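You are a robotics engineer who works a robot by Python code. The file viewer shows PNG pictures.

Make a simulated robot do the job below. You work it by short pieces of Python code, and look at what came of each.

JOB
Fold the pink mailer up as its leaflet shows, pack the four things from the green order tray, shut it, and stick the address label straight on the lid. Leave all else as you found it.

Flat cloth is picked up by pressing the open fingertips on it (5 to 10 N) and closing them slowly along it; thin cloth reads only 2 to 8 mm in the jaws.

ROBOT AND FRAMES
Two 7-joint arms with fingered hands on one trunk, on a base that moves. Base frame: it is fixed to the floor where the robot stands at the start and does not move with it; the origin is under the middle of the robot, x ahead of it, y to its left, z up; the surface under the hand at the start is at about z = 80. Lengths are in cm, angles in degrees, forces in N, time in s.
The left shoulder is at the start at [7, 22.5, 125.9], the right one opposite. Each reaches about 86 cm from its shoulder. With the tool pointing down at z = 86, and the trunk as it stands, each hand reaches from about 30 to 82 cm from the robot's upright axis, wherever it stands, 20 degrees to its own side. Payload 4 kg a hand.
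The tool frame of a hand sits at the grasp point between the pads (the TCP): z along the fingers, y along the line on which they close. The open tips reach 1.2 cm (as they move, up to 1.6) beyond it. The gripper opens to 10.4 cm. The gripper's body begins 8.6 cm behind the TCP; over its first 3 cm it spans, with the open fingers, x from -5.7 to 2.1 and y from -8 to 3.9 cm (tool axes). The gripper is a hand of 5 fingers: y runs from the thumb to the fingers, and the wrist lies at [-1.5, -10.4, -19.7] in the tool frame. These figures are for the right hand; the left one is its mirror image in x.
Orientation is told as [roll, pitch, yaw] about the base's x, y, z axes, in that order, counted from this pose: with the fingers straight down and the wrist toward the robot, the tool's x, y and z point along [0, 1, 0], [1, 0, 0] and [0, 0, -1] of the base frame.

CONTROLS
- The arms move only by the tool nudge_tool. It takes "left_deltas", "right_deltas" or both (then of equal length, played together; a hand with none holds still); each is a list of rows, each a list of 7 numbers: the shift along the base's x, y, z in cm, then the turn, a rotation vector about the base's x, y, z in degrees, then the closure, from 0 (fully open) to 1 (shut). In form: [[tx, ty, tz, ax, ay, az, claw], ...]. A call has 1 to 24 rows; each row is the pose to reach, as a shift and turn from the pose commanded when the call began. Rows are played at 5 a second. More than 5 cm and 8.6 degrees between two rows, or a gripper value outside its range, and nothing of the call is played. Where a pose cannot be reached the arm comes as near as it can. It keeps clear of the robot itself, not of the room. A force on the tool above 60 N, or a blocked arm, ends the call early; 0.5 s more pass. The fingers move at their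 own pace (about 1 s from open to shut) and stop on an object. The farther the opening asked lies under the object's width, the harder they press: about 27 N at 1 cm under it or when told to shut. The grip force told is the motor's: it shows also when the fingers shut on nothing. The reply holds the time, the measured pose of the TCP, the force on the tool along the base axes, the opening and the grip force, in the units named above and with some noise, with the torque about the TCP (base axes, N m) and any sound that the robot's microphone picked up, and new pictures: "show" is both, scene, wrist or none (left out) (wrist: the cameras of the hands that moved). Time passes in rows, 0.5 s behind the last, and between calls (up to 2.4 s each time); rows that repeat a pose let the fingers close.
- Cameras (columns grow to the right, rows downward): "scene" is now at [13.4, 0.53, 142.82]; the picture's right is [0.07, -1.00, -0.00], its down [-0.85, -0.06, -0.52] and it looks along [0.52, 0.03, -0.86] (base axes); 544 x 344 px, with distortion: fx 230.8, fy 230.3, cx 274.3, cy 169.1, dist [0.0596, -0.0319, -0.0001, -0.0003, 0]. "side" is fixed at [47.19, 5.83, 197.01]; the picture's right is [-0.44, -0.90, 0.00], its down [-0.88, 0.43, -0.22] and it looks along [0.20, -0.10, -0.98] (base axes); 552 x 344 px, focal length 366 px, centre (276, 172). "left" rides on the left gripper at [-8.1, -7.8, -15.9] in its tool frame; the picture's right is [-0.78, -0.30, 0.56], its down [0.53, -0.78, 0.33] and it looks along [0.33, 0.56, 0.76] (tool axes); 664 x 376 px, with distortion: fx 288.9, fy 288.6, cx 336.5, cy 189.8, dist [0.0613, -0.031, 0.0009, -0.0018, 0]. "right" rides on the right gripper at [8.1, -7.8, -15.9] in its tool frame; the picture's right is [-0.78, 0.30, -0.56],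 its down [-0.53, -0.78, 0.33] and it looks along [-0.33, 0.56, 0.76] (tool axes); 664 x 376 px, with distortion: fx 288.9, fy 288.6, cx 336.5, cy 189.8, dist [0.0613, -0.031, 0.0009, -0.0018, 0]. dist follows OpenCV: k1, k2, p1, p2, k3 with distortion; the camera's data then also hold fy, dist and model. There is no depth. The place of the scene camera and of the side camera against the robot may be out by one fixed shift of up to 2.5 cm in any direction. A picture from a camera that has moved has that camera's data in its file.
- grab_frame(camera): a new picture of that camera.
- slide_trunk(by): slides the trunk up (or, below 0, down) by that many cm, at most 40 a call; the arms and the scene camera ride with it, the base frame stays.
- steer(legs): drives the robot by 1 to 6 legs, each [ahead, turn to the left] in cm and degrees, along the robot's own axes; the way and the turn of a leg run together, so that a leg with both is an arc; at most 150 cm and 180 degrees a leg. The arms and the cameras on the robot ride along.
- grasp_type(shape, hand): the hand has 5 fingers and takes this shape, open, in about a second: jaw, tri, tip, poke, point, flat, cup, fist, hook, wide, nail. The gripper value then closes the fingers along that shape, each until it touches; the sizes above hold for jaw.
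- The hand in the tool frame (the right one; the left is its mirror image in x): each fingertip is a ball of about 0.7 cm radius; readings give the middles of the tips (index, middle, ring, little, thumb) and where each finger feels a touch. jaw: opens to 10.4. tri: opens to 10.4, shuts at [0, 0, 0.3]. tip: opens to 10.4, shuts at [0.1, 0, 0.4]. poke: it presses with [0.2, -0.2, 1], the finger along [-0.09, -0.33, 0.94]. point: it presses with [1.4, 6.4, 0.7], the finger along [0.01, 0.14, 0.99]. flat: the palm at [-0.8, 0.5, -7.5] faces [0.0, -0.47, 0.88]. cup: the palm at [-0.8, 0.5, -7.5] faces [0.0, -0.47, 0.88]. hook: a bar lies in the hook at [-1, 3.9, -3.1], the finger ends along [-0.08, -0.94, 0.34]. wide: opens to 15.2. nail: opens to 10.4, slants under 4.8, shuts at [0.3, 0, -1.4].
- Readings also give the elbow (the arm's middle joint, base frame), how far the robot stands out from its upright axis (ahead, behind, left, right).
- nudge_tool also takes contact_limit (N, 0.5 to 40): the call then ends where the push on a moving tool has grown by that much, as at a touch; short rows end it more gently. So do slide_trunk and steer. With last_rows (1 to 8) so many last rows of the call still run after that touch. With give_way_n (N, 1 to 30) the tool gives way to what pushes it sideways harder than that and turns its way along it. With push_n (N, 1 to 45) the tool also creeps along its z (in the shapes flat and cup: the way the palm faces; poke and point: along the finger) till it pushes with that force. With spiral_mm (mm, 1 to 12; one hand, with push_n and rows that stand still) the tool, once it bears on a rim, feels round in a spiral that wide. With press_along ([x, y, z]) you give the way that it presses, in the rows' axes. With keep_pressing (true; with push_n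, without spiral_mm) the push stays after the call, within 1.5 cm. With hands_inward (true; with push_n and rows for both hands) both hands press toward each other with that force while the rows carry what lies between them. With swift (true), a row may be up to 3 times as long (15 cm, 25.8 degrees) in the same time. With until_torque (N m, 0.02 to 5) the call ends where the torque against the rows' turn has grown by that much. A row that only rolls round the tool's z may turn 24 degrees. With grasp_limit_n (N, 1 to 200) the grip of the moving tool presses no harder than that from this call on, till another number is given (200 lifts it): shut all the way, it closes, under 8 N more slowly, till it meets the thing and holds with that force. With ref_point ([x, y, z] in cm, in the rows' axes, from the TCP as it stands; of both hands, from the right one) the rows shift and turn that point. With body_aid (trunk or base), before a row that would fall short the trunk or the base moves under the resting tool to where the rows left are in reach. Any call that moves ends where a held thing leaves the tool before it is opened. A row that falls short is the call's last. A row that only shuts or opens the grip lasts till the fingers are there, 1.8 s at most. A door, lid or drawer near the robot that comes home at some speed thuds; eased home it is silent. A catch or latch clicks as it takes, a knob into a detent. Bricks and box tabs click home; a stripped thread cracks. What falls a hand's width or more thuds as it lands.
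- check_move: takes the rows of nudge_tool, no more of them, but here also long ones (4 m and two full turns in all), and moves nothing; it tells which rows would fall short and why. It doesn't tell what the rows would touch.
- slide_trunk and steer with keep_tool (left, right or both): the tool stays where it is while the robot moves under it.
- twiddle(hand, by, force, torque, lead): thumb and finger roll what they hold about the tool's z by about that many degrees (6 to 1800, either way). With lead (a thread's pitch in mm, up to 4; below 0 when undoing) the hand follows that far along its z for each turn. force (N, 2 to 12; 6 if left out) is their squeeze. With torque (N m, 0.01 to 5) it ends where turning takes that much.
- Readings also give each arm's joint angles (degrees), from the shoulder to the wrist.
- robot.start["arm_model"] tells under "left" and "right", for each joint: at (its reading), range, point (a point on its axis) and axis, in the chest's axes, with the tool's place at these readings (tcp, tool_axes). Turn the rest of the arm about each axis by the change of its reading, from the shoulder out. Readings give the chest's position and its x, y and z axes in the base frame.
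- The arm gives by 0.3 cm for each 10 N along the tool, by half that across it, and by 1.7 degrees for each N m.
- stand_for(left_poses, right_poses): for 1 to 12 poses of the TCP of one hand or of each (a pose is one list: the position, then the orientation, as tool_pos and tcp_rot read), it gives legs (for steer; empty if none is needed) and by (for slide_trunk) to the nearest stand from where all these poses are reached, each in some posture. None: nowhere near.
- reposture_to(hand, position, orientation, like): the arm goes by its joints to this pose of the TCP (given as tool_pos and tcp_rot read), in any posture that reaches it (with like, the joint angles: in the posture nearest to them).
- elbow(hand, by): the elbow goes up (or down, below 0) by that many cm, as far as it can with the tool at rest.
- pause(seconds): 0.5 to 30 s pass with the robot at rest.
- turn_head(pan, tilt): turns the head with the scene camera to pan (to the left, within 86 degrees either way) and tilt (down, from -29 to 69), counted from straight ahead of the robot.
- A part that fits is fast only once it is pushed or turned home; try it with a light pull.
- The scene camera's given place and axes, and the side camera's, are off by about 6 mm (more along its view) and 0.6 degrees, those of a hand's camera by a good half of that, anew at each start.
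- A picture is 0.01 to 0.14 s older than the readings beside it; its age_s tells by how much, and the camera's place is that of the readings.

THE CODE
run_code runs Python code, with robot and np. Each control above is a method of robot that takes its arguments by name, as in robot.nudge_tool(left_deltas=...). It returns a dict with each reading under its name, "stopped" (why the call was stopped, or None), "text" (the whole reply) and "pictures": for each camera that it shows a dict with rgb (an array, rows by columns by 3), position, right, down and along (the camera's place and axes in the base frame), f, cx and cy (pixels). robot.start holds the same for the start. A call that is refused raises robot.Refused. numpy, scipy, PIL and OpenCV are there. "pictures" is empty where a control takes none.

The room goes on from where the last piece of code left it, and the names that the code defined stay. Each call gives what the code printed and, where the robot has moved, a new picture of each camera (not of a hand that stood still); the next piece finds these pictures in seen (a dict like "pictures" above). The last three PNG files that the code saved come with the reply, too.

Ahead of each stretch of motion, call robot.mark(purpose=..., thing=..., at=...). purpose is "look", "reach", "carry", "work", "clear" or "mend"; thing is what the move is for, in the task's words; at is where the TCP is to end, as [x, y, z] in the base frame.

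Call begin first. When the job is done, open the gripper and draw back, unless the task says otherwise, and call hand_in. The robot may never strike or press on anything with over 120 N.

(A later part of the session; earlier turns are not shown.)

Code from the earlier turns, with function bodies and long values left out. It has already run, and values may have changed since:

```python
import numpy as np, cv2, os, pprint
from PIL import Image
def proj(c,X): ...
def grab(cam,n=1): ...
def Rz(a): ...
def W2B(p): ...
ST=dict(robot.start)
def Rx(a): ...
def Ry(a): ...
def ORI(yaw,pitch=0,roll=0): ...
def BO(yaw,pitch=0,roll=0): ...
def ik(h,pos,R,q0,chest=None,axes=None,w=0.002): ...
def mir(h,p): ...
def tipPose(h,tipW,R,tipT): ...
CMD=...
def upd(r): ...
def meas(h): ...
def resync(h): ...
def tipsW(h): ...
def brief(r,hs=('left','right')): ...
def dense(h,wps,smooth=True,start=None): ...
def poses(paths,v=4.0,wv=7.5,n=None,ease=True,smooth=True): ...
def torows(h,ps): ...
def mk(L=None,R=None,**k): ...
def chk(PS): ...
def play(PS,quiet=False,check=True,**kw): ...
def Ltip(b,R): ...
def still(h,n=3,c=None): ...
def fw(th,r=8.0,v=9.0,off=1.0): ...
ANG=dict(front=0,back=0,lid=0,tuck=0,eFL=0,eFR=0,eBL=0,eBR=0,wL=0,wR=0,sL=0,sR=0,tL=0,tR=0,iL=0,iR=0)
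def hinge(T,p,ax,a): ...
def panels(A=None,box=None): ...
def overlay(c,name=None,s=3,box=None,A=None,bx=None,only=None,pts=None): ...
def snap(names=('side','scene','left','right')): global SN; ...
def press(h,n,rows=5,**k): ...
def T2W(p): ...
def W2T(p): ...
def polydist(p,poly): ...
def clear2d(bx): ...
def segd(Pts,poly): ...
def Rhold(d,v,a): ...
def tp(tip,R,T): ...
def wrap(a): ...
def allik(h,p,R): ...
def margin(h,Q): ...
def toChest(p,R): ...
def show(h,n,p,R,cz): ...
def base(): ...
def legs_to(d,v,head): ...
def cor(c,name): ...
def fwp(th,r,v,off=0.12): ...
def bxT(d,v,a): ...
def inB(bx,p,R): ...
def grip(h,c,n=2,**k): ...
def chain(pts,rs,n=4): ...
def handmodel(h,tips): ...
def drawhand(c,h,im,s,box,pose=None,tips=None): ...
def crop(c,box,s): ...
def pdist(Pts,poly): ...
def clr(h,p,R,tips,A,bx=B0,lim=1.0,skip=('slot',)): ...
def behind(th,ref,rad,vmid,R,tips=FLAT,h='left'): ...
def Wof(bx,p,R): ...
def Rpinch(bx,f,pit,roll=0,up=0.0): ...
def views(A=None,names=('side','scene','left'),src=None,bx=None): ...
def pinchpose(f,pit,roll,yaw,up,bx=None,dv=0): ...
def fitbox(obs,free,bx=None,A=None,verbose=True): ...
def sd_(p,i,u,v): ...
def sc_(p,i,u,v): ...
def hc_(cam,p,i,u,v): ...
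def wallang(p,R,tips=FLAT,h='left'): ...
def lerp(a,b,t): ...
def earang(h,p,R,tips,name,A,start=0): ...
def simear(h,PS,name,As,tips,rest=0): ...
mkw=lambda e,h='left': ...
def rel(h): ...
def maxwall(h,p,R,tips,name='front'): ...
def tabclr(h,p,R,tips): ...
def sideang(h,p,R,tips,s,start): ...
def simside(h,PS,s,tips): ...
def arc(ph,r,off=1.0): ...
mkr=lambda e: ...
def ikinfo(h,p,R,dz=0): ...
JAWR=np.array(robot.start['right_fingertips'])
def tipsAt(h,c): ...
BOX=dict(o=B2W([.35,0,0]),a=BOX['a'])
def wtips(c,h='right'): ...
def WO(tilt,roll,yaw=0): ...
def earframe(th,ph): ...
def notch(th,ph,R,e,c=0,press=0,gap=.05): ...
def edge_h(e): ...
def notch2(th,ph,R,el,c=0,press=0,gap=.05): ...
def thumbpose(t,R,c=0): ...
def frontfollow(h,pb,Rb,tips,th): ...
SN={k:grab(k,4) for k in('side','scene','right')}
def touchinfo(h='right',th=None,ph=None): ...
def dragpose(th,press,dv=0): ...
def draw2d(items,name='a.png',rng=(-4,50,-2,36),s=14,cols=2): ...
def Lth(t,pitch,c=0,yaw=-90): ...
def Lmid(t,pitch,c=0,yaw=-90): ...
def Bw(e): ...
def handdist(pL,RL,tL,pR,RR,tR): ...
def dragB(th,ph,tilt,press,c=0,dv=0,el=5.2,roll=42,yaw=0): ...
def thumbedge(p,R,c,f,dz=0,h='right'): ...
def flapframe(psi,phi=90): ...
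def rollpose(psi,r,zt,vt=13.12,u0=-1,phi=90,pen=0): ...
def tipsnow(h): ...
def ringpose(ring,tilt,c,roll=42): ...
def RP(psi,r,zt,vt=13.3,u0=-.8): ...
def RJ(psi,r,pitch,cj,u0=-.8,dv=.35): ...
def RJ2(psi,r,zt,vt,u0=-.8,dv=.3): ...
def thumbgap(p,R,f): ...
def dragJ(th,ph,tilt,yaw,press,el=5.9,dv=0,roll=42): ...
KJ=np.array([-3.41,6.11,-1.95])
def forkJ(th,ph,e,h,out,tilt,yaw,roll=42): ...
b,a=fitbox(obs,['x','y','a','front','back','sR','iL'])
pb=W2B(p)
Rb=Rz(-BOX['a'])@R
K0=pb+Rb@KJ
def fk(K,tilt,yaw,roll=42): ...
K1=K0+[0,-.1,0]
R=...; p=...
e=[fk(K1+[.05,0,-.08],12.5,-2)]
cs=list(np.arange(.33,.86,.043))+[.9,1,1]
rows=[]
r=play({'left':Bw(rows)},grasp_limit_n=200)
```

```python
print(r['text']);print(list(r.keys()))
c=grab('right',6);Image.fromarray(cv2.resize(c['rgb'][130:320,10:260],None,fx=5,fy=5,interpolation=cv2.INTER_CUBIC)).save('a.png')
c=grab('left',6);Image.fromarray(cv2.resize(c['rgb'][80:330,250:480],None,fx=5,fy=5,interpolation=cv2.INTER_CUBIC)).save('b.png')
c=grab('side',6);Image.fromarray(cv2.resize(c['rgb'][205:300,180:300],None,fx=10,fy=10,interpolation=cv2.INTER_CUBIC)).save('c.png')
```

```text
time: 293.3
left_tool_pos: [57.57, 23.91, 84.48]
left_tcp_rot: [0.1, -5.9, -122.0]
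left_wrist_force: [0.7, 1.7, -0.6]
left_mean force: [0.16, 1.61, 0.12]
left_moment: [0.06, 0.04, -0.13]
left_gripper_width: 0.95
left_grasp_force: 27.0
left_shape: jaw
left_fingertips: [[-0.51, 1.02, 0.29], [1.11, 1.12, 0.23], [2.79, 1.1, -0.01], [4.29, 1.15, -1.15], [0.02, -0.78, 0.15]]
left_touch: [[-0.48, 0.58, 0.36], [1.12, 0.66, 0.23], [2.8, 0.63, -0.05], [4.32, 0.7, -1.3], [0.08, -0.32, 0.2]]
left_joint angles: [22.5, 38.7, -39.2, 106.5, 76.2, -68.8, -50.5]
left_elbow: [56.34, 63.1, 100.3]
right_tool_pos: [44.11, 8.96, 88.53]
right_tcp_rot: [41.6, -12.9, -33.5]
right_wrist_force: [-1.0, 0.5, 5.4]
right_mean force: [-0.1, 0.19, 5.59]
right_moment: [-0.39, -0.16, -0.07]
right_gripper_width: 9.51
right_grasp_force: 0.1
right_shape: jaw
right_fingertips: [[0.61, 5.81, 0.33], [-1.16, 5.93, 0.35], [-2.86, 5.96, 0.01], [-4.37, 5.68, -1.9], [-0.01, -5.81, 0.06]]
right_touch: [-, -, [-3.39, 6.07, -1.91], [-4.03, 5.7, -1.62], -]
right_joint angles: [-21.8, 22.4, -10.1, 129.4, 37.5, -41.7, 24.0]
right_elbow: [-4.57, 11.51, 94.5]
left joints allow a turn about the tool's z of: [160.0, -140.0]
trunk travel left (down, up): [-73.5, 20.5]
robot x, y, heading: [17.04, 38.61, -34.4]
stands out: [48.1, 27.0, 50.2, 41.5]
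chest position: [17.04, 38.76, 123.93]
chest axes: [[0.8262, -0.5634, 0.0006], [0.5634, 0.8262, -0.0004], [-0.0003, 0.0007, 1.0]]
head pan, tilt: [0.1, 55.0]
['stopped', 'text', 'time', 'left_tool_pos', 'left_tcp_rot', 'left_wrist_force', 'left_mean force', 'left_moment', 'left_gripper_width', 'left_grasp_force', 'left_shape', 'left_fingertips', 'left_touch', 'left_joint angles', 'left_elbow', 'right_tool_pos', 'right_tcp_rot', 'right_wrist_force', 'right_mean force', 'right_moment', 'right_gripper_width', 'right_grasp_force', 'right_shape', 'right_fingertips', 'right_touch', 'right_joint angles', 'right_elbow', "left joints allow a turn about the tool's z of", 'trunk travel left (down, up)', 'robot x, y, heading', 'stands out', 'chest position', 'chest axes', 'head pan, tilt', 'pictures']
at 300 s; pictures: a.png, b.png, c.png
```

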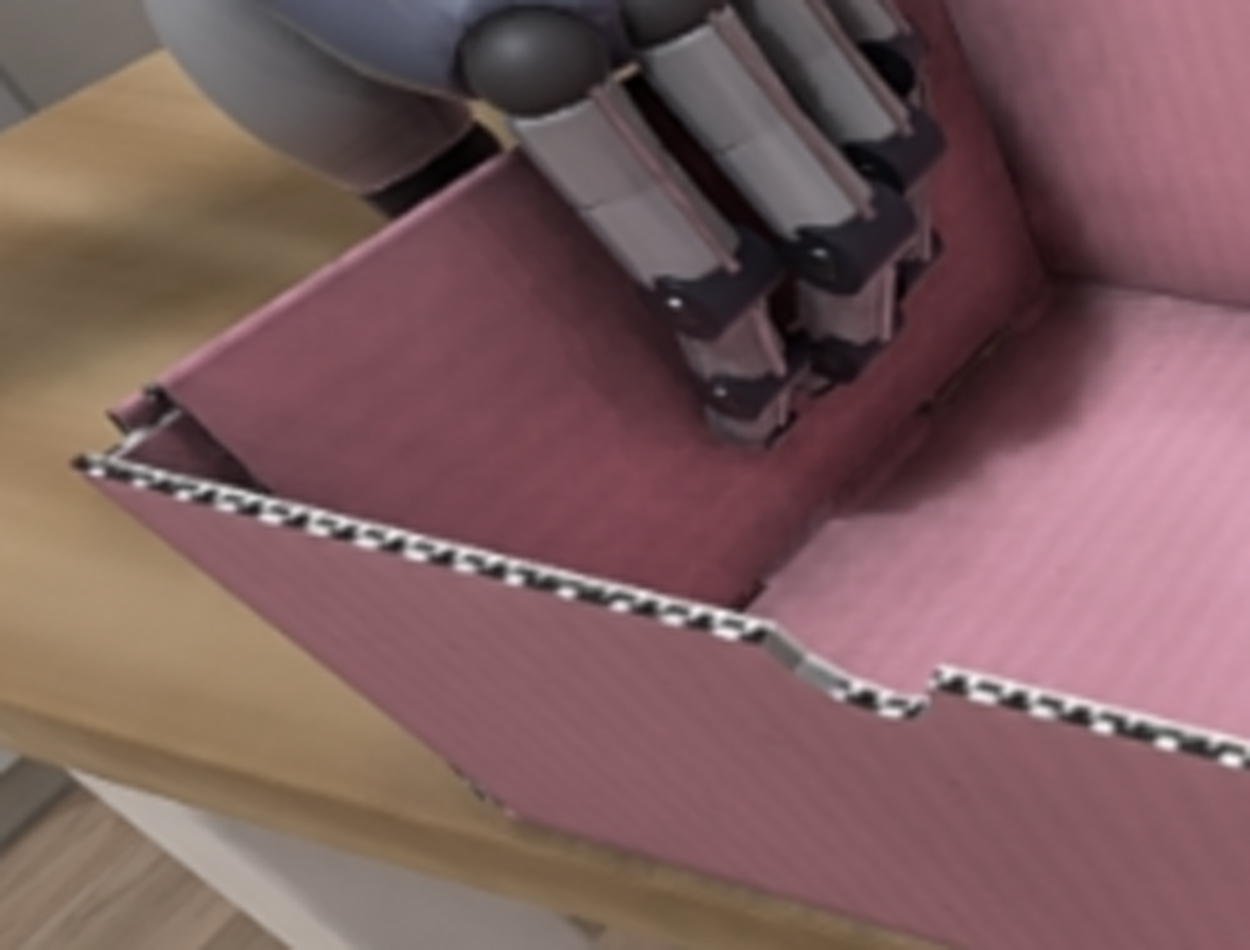

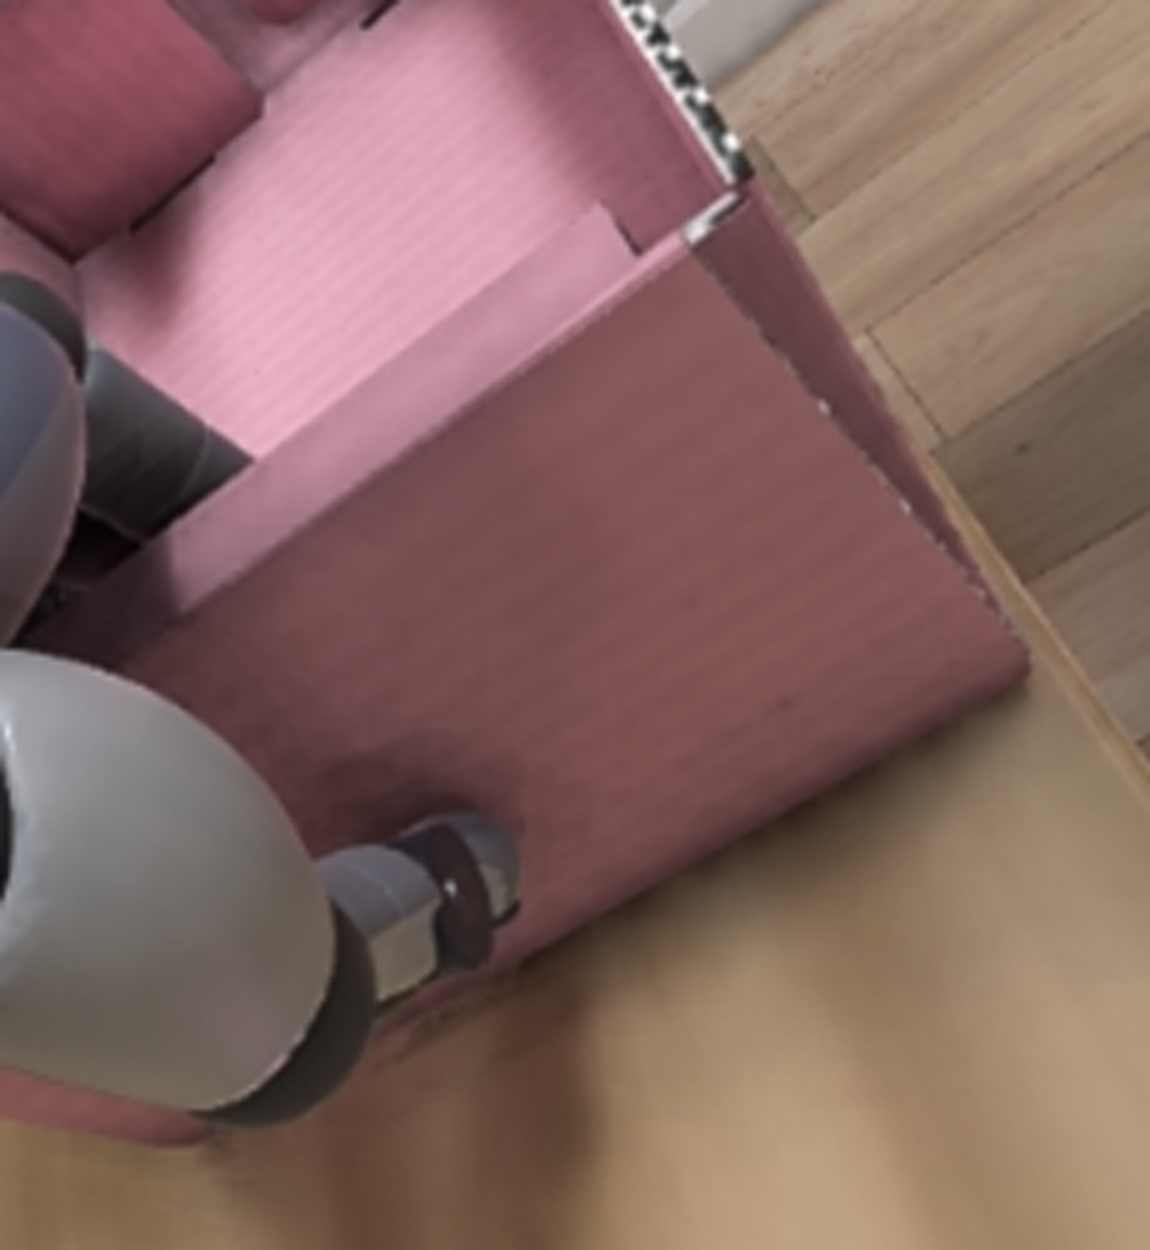

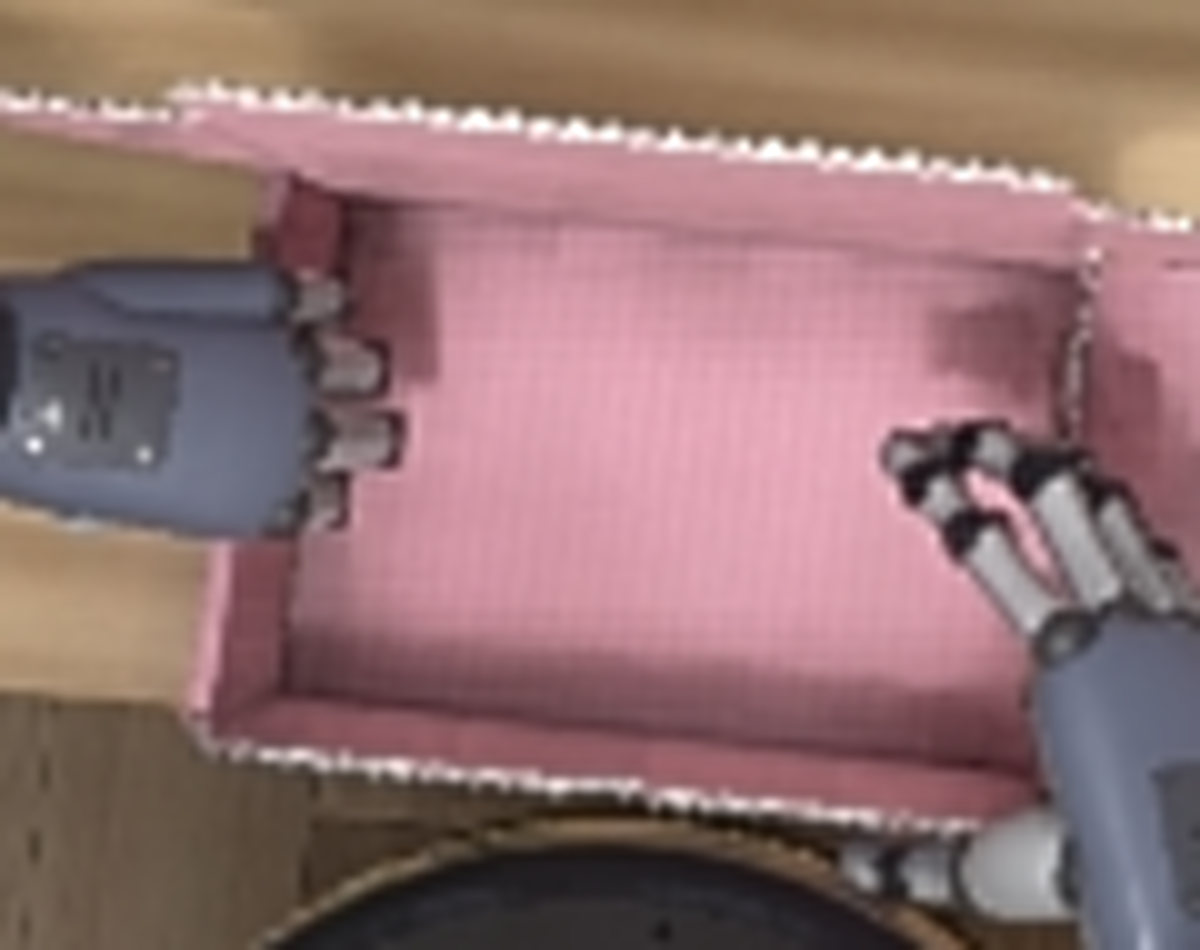

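```python
c=grab('right',8);CR=c
def enh(im,s,g=.7):
    x=cv2.resize(im,None,fx=s,fy=s,interpolation=cv2.INTER_LANCZOS4).astype(float);lo,hi=np.percentile(x,.5),np.percentile(x,99.5)
    return (np.clip((x-lo)/(hi-lo),0,1)**g*255).astype(np.uint8)
Image.fromarray(enh(c['rgb'][175:260,150:235],13)).save('a.png')
Image.fromarray(enh(c['rgb'][190:240,15:75],18)).save('b.png')
cc=cor(c,'right')
for t in (50,70,90):
    Pn=panels({'tL':t,'iL':180-t})
    print(t,[((proj(cc,X)[0]-[15,190]+.5)*18).round() for X in (Pn['sL'][1],Pn['tL'][0],Pn['tL'][1])],[((proj(cc,X)[0]-[150,175]+.5)*13).round() for X in (Pn['iL'][2],Pn['floor'][2])])
```

```text
50 [array([341., 378.]), array([450., 306.]), array([471., 247.])] [array([878., 103.]), array([889., 107.])]
70 [array([341., 378.]), array([450., 306.]), array([529., 290.])] [array([894., 120.]), array([889., 107.])]
90 [array([341., 378.]), array([450., 306.]), array([576., 335.])] [array([905., 138.]), array([889., 107.])]
at 303 s; pictures: a.png, b.png
```

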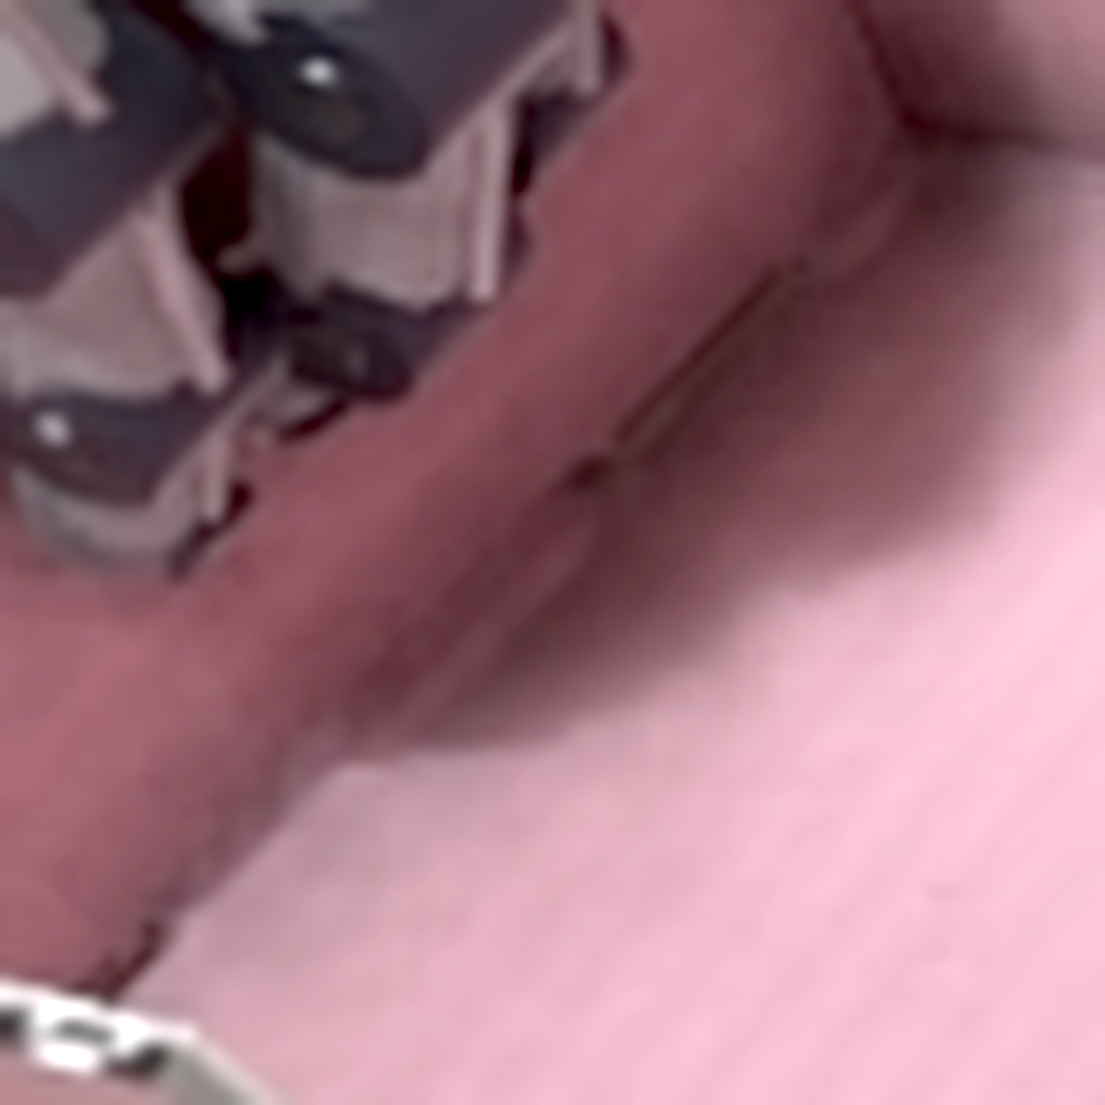

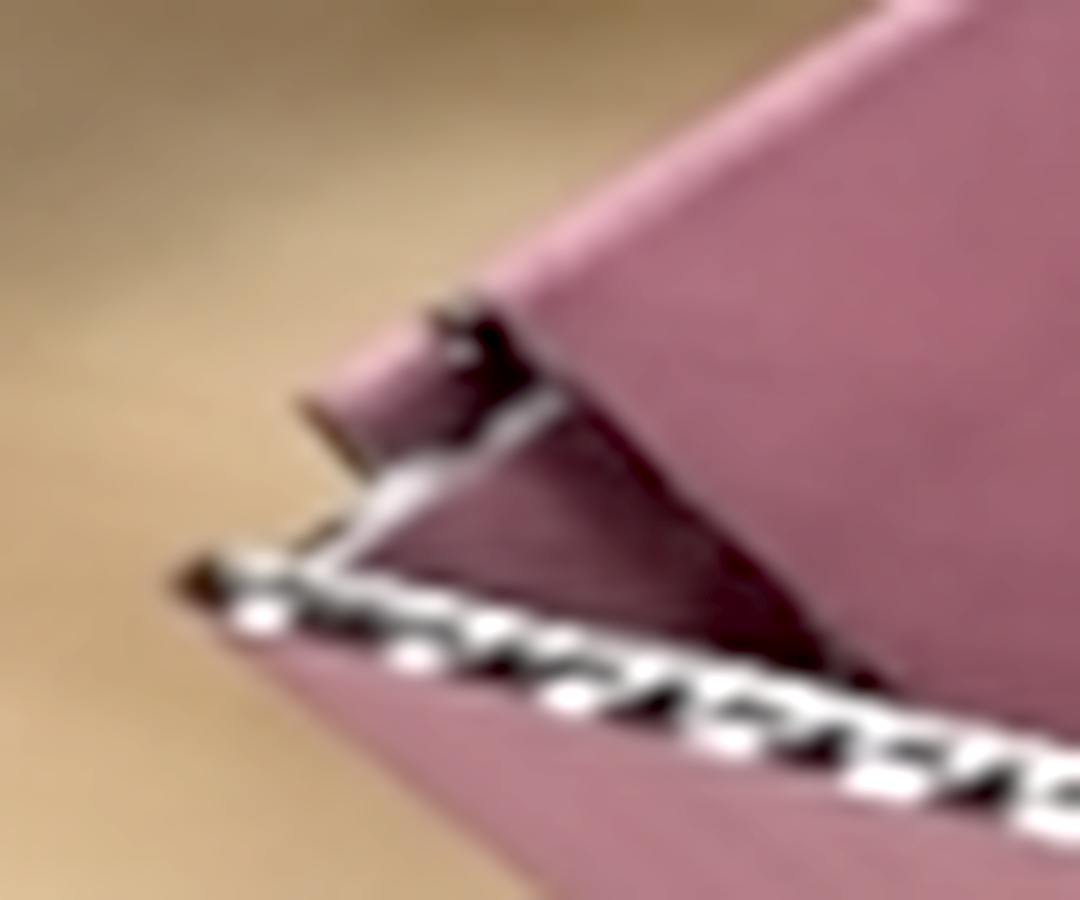

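```python
p0=W2B(CMD['left'][0])
rows=[(p0+[0,-.1*min(1,i/3),-.17*i],ORI(-90,6),1) for i in range(0,12)]
robot.mark(purpose='work',thing='left inner flap of the pink mailer (tabs into slots)',at=inB(BOX,*rows[-1][:2])[0].tolist())
r=play({'left':Bw(rows)},grasp_limit_n=9,contact_limit=24)
if r['stopped']: resync('right')
touchinfo('left');touchinfo('right',91,91)
c=grab('right',5)
Image.fromarray(enh(c['rgb'][175:260,150:235],11)).save('a.png')
Image.fromarray(enh(c['rgb'][190:240,15:75],16)).save('b.png')
```

```text
12 rows: every row is in reach
 > left_touch: [[-0.7, 0.39, 0.29], [1.08, 0.48, 0.11], [2.7, 0.5, -0.15], [4.29, 0.6, -1.29], [-0.02, -0.54, 0.33]]
 > right_touch: [-, -, [-3.41, 6.18, -1.92], [-4.08, 5.83, -1.72], -]
 > left joints allow a turn about the tool's z of: [160.0, -140.0]
left pos [57.7, 23.78, 83.11] B [-0.7 12.1  3. ] rot [0.3, -6.0, -121.9] F [-0.6, 0.6, 7.6] w 1.04 g 9.1 q [22, 38, -40, 104, 76, -68, -52]
index [-0.7, 0.39, 0.29] box [-1.35 11.73  2.71] 
middle [1.08, 0.48, 0.11] box [ 0.43 11.66  2.91] 
ring [2.7, 0.5, -0.15] box [ 2.04 11.67  3.18] 
little [4.29, 0.6, -1.29] box [ 3.63 11.68  4.33] 
thumb [-0.02, -0.54, 0.33] box [-0.67 12.65  2.58] 
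F box [-0.8  0.2  7.6]
ring [-3.41, 6.18, -1.92] box [  1.68 -11.48   8.93] (' ear e,h,out', array([ 6.07,  8.93, -0.42]))
little [-4.08, 5.83, -1.72] box [  1.46 -11.84   8.27] (' ear e,h,out', array([ 6.3 ,  8.28, -0.05]))
F box [-0.2 -1.2  4. ]
at 307 s; pictures: scene, left, side, a.png, b.png
```

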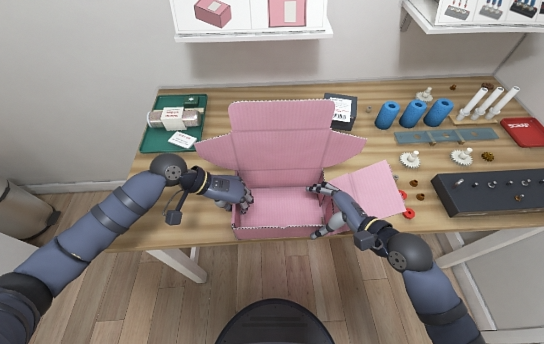

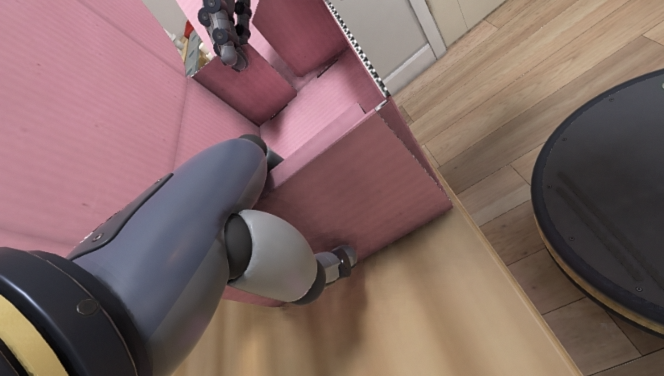

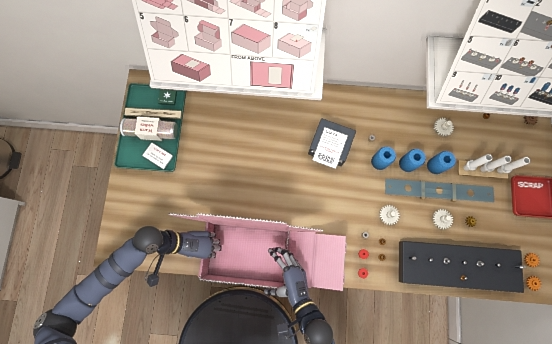

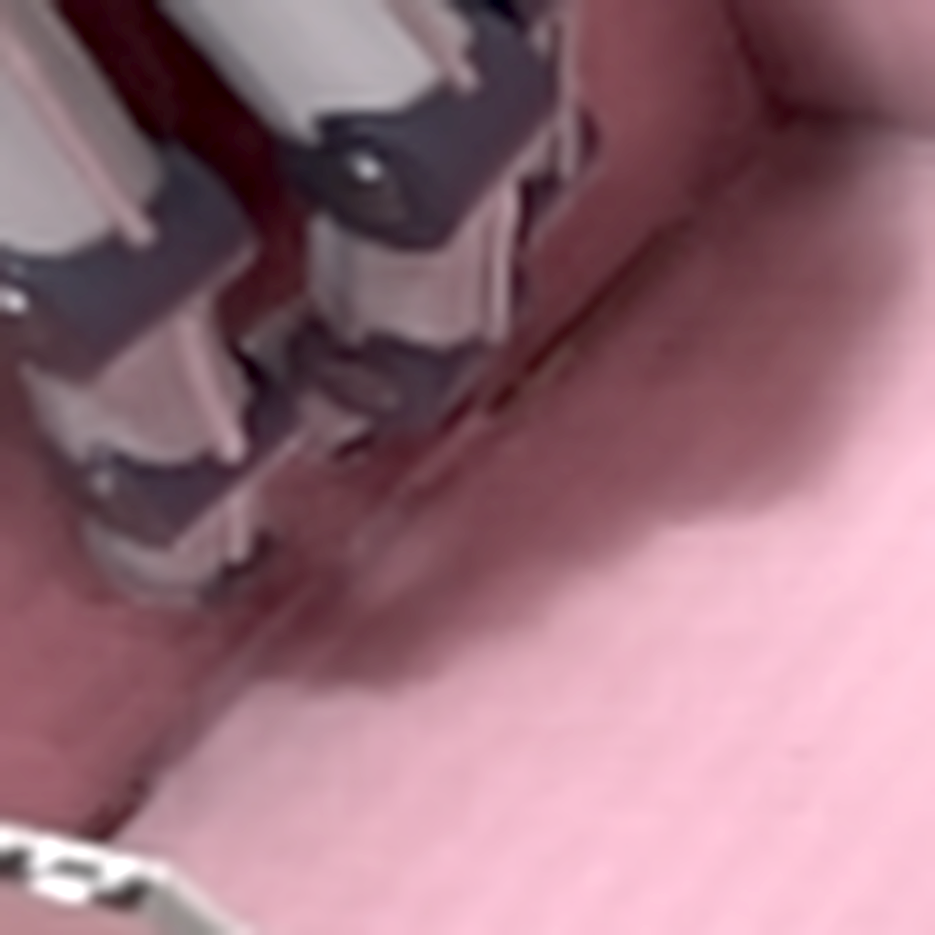

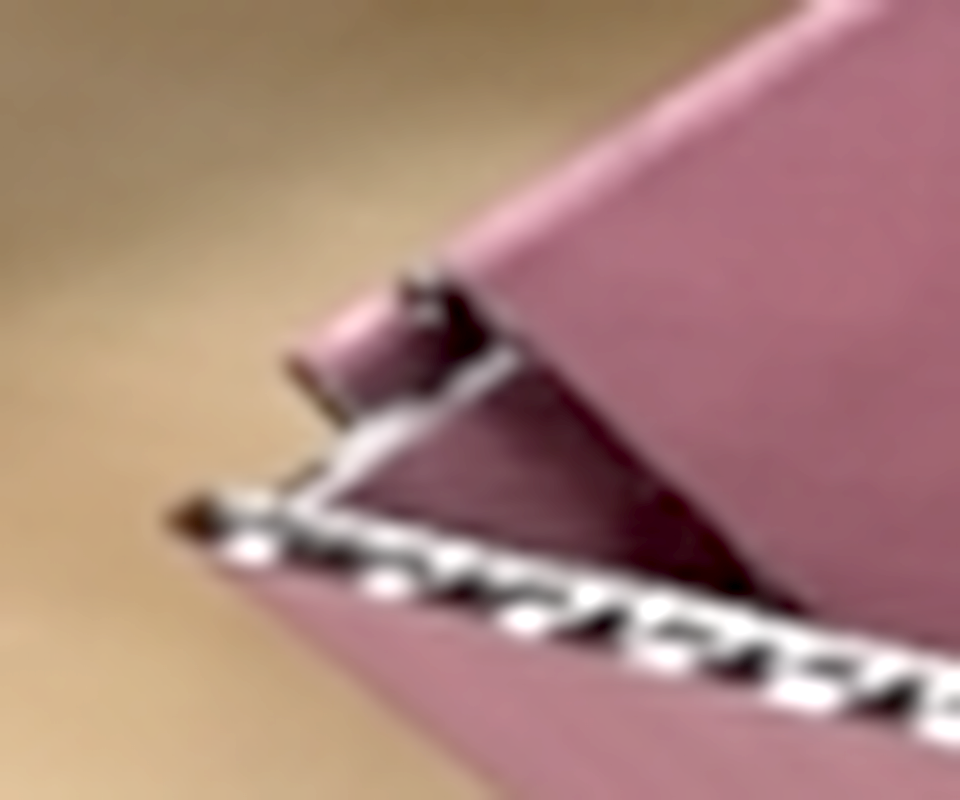

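```python
p0=W2B(CMD['left'][0]);print(p0)
rows=[(p0+[0,0,-.16*i],ORI(-90,6),1) for i in range(1,11)]
robot.mark(purpose='work',thing='left inner flap of the pink mailer (tabs into slots)',at=inB(BOX,*rows[-1][:2])[0].tolist())
r=play({'left':Bw(rows)},contact_limit=22)
if r['stopped']: resync('right')
touchinfo('left');touchinfo('right',91,91);print(ST['left_moment'])
c=grab('right',5)
Image.fromarray(enh(c['rgb'][175:260,150:235],11)).save('a.png')
Image.fromarray(enh(c['rgb'][190:240,15:75],16)).save('b.png')
c=grab('left',2);Image.fromarray(enh(c['rgb'][80:330,180:480],4)).save('c.png')
```

```text
[-0.85 12.05  2.48]
10 rows: every row is in reach
STOPPED: stopped in row 10 (left hand): the force on the tool changed by as much as was asked; the commanded pose now lies on the row's line, as far along as the tool got
 > left_touch: [[-0.67, 0.31, 0.21], -, -, [4.13, 0.55, -1.38], [-0.01, -0.58, 0.26]]
 > right_touch: [-, -, [-3.55, 6.12, -1.77], [-4.07, 5.75, -1.54], -]
 > left joints allow a turn about the tool's z of: [160.0, -130.0]
 > stopped in row 10 (left hand): the force on the tool changed by as much as was asked; the commanded pose now lies on the row's line, as far along as the tool got
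left pos [57.93, 23.41, 82.65] B [-0.3 12.   2.5] rot [2.0, -5.2, -122.0] F [-0.7, 0.8, 5.5] w 0.88 g 9.1 q [22, 38, -40, 105, 74, -67, -52]
index [-0.67, 0.31, 0.21] box [-0.93 11.63  2.3 ] 
little [4.13, 0.55, -1.38] box [ 3.82 11.53  4.07] 
thumb [-0.01, -0.58, 0.26] box [-0.26 12.51  2.19] 
F box [-1.   0.3  5.5]
ring [-3.55, 6.12, -1.77] box [  1.86 -11.58   8.78] (' ear e,h,out', array([ 5.89,  8.78, -0.31]))
little [-4.07, 5.75, -1.54] box [  1.61 -11.81   8.19] (' ear e,h,out', array([ 6.15,  8.2 , -0.08]))
F box [0.9 0.1 2. ]
[0.22, -0.15, 0.02]
at 312 s; pictures: scene, left, side, a.png, b.png, c.png
```

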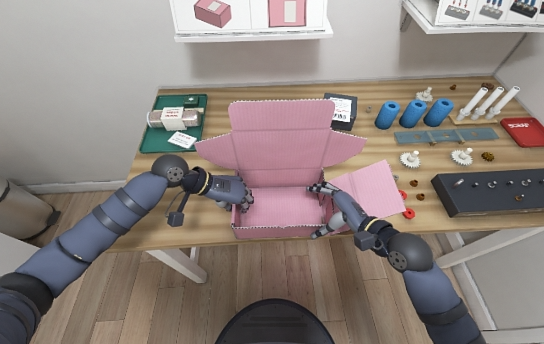

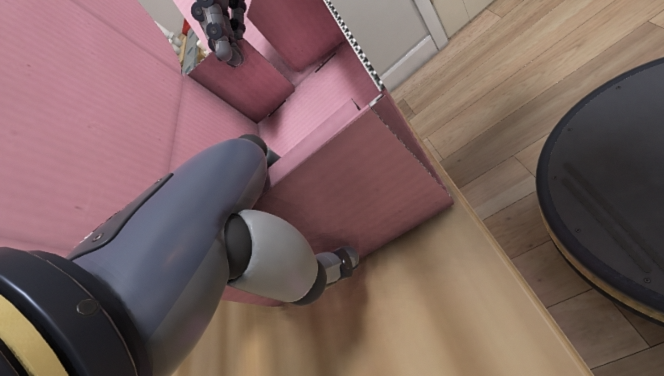

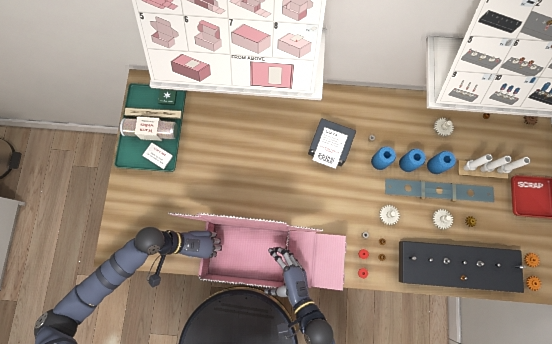

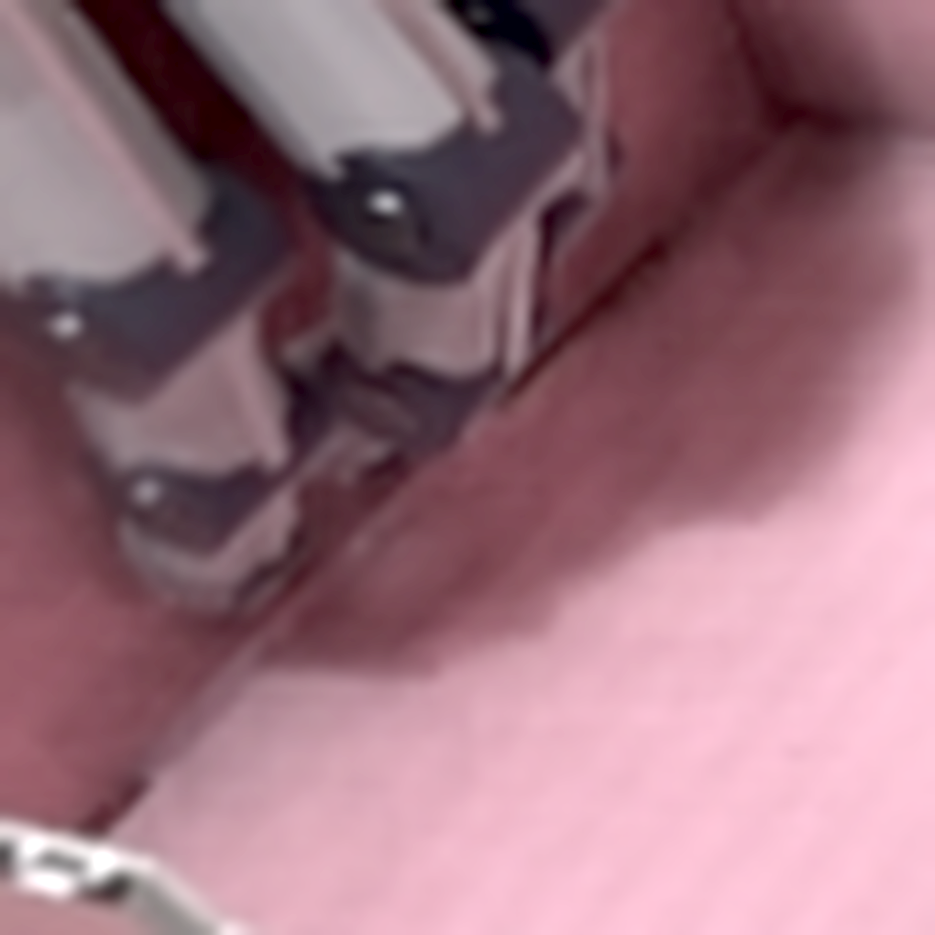

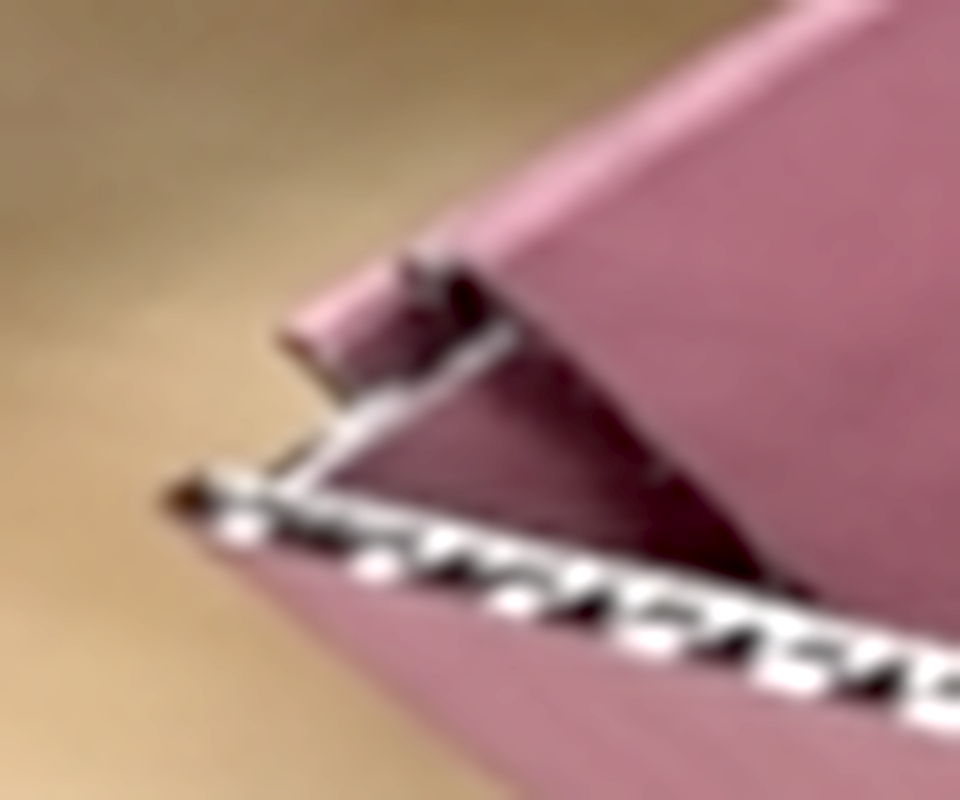

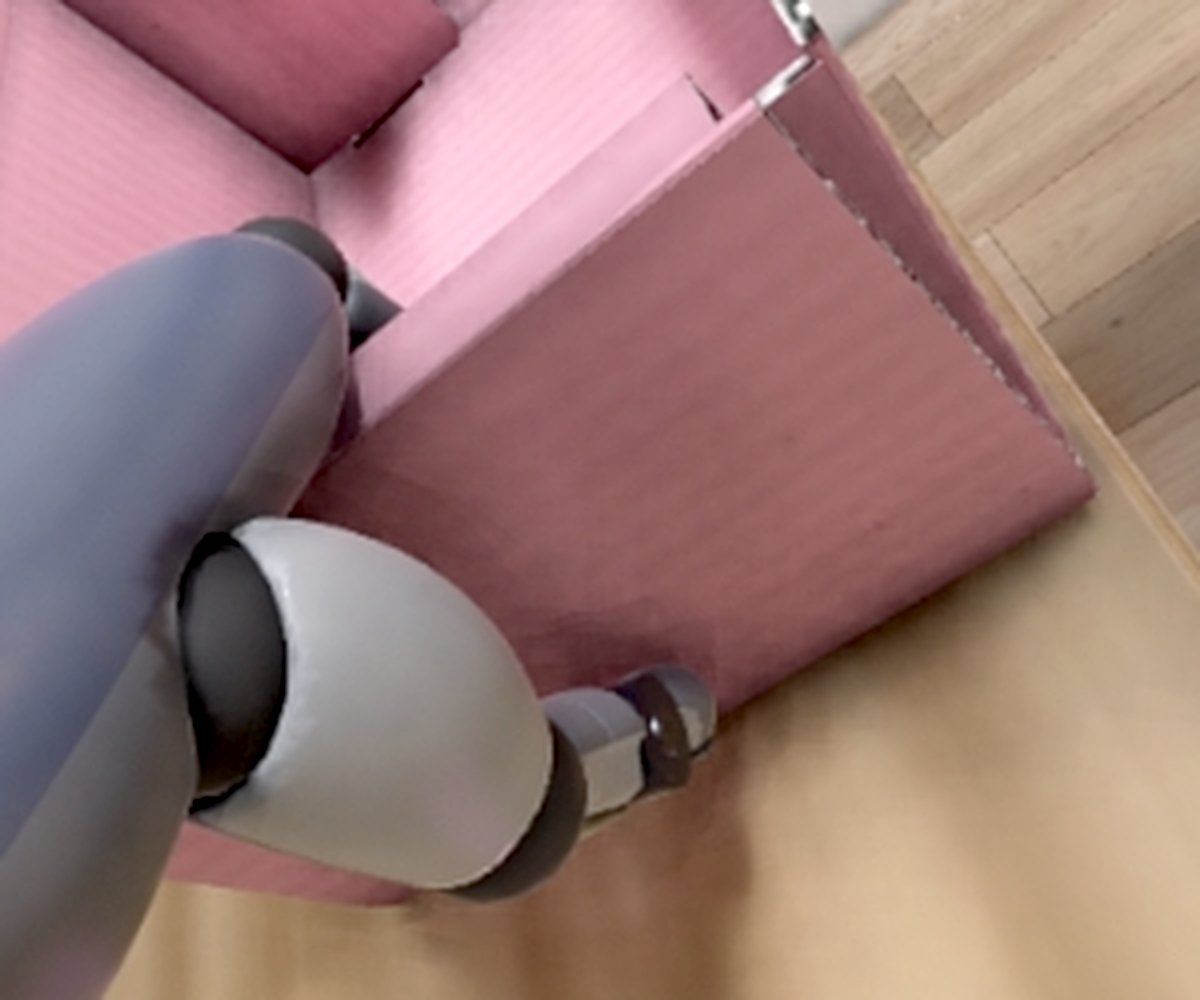

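```python
p0=W2B(CMD['left'][0]);print(p0)
rows=[(p0,ORI(-90,6),.8),(p0,ORI(-90,6),.7),(p0+[0,0,.3],ORI(-90,6),.65),(p0+[0,0,.8],ORI(-90,6),.65),(p0+[0,0,1.2],ORI(-90,6),.65)]
robot.mark(purpose='clear',thing='left inner flap of the pink mailer',at=inB(BOX,*rows[-1][:2])[0].tolist())
r=play({'left':Bw(rows)},grasp_limit_n=200)
if r['stopped']: resync('right')
snap();views({'front':86,'tL':75,'iL':105},names=('left','right'))
Image.fromarray(enh(SN['right']['rgb'][130:320,10:260],5)).save('c.png')
```

```text
[-0.26 11.96  2.5 ]
5 rows: every row is in reach
 > left_touch: [[-0.59, 1.96, 0.52], -, -, -, -]
 > right_touch: [-, -, [-3.44, 6.09, -1.92], [-4.11, 5.6, -1.58], -]
 > left joints allow a turn about the tool's z of: [160.0, -140.0]
left pos [57.75, 23.46, 83.66] B [-0.4 11.9  3.5] rot [-0.6, -6.5, -121.8] F [-0.6, -1.0, -1.3] w 3.82 g 0.1 q [23, 38, -40, 104, 77, -68, -52]
at 315 s; pictures: scene, left, side, a.png, b.png, c.png
```

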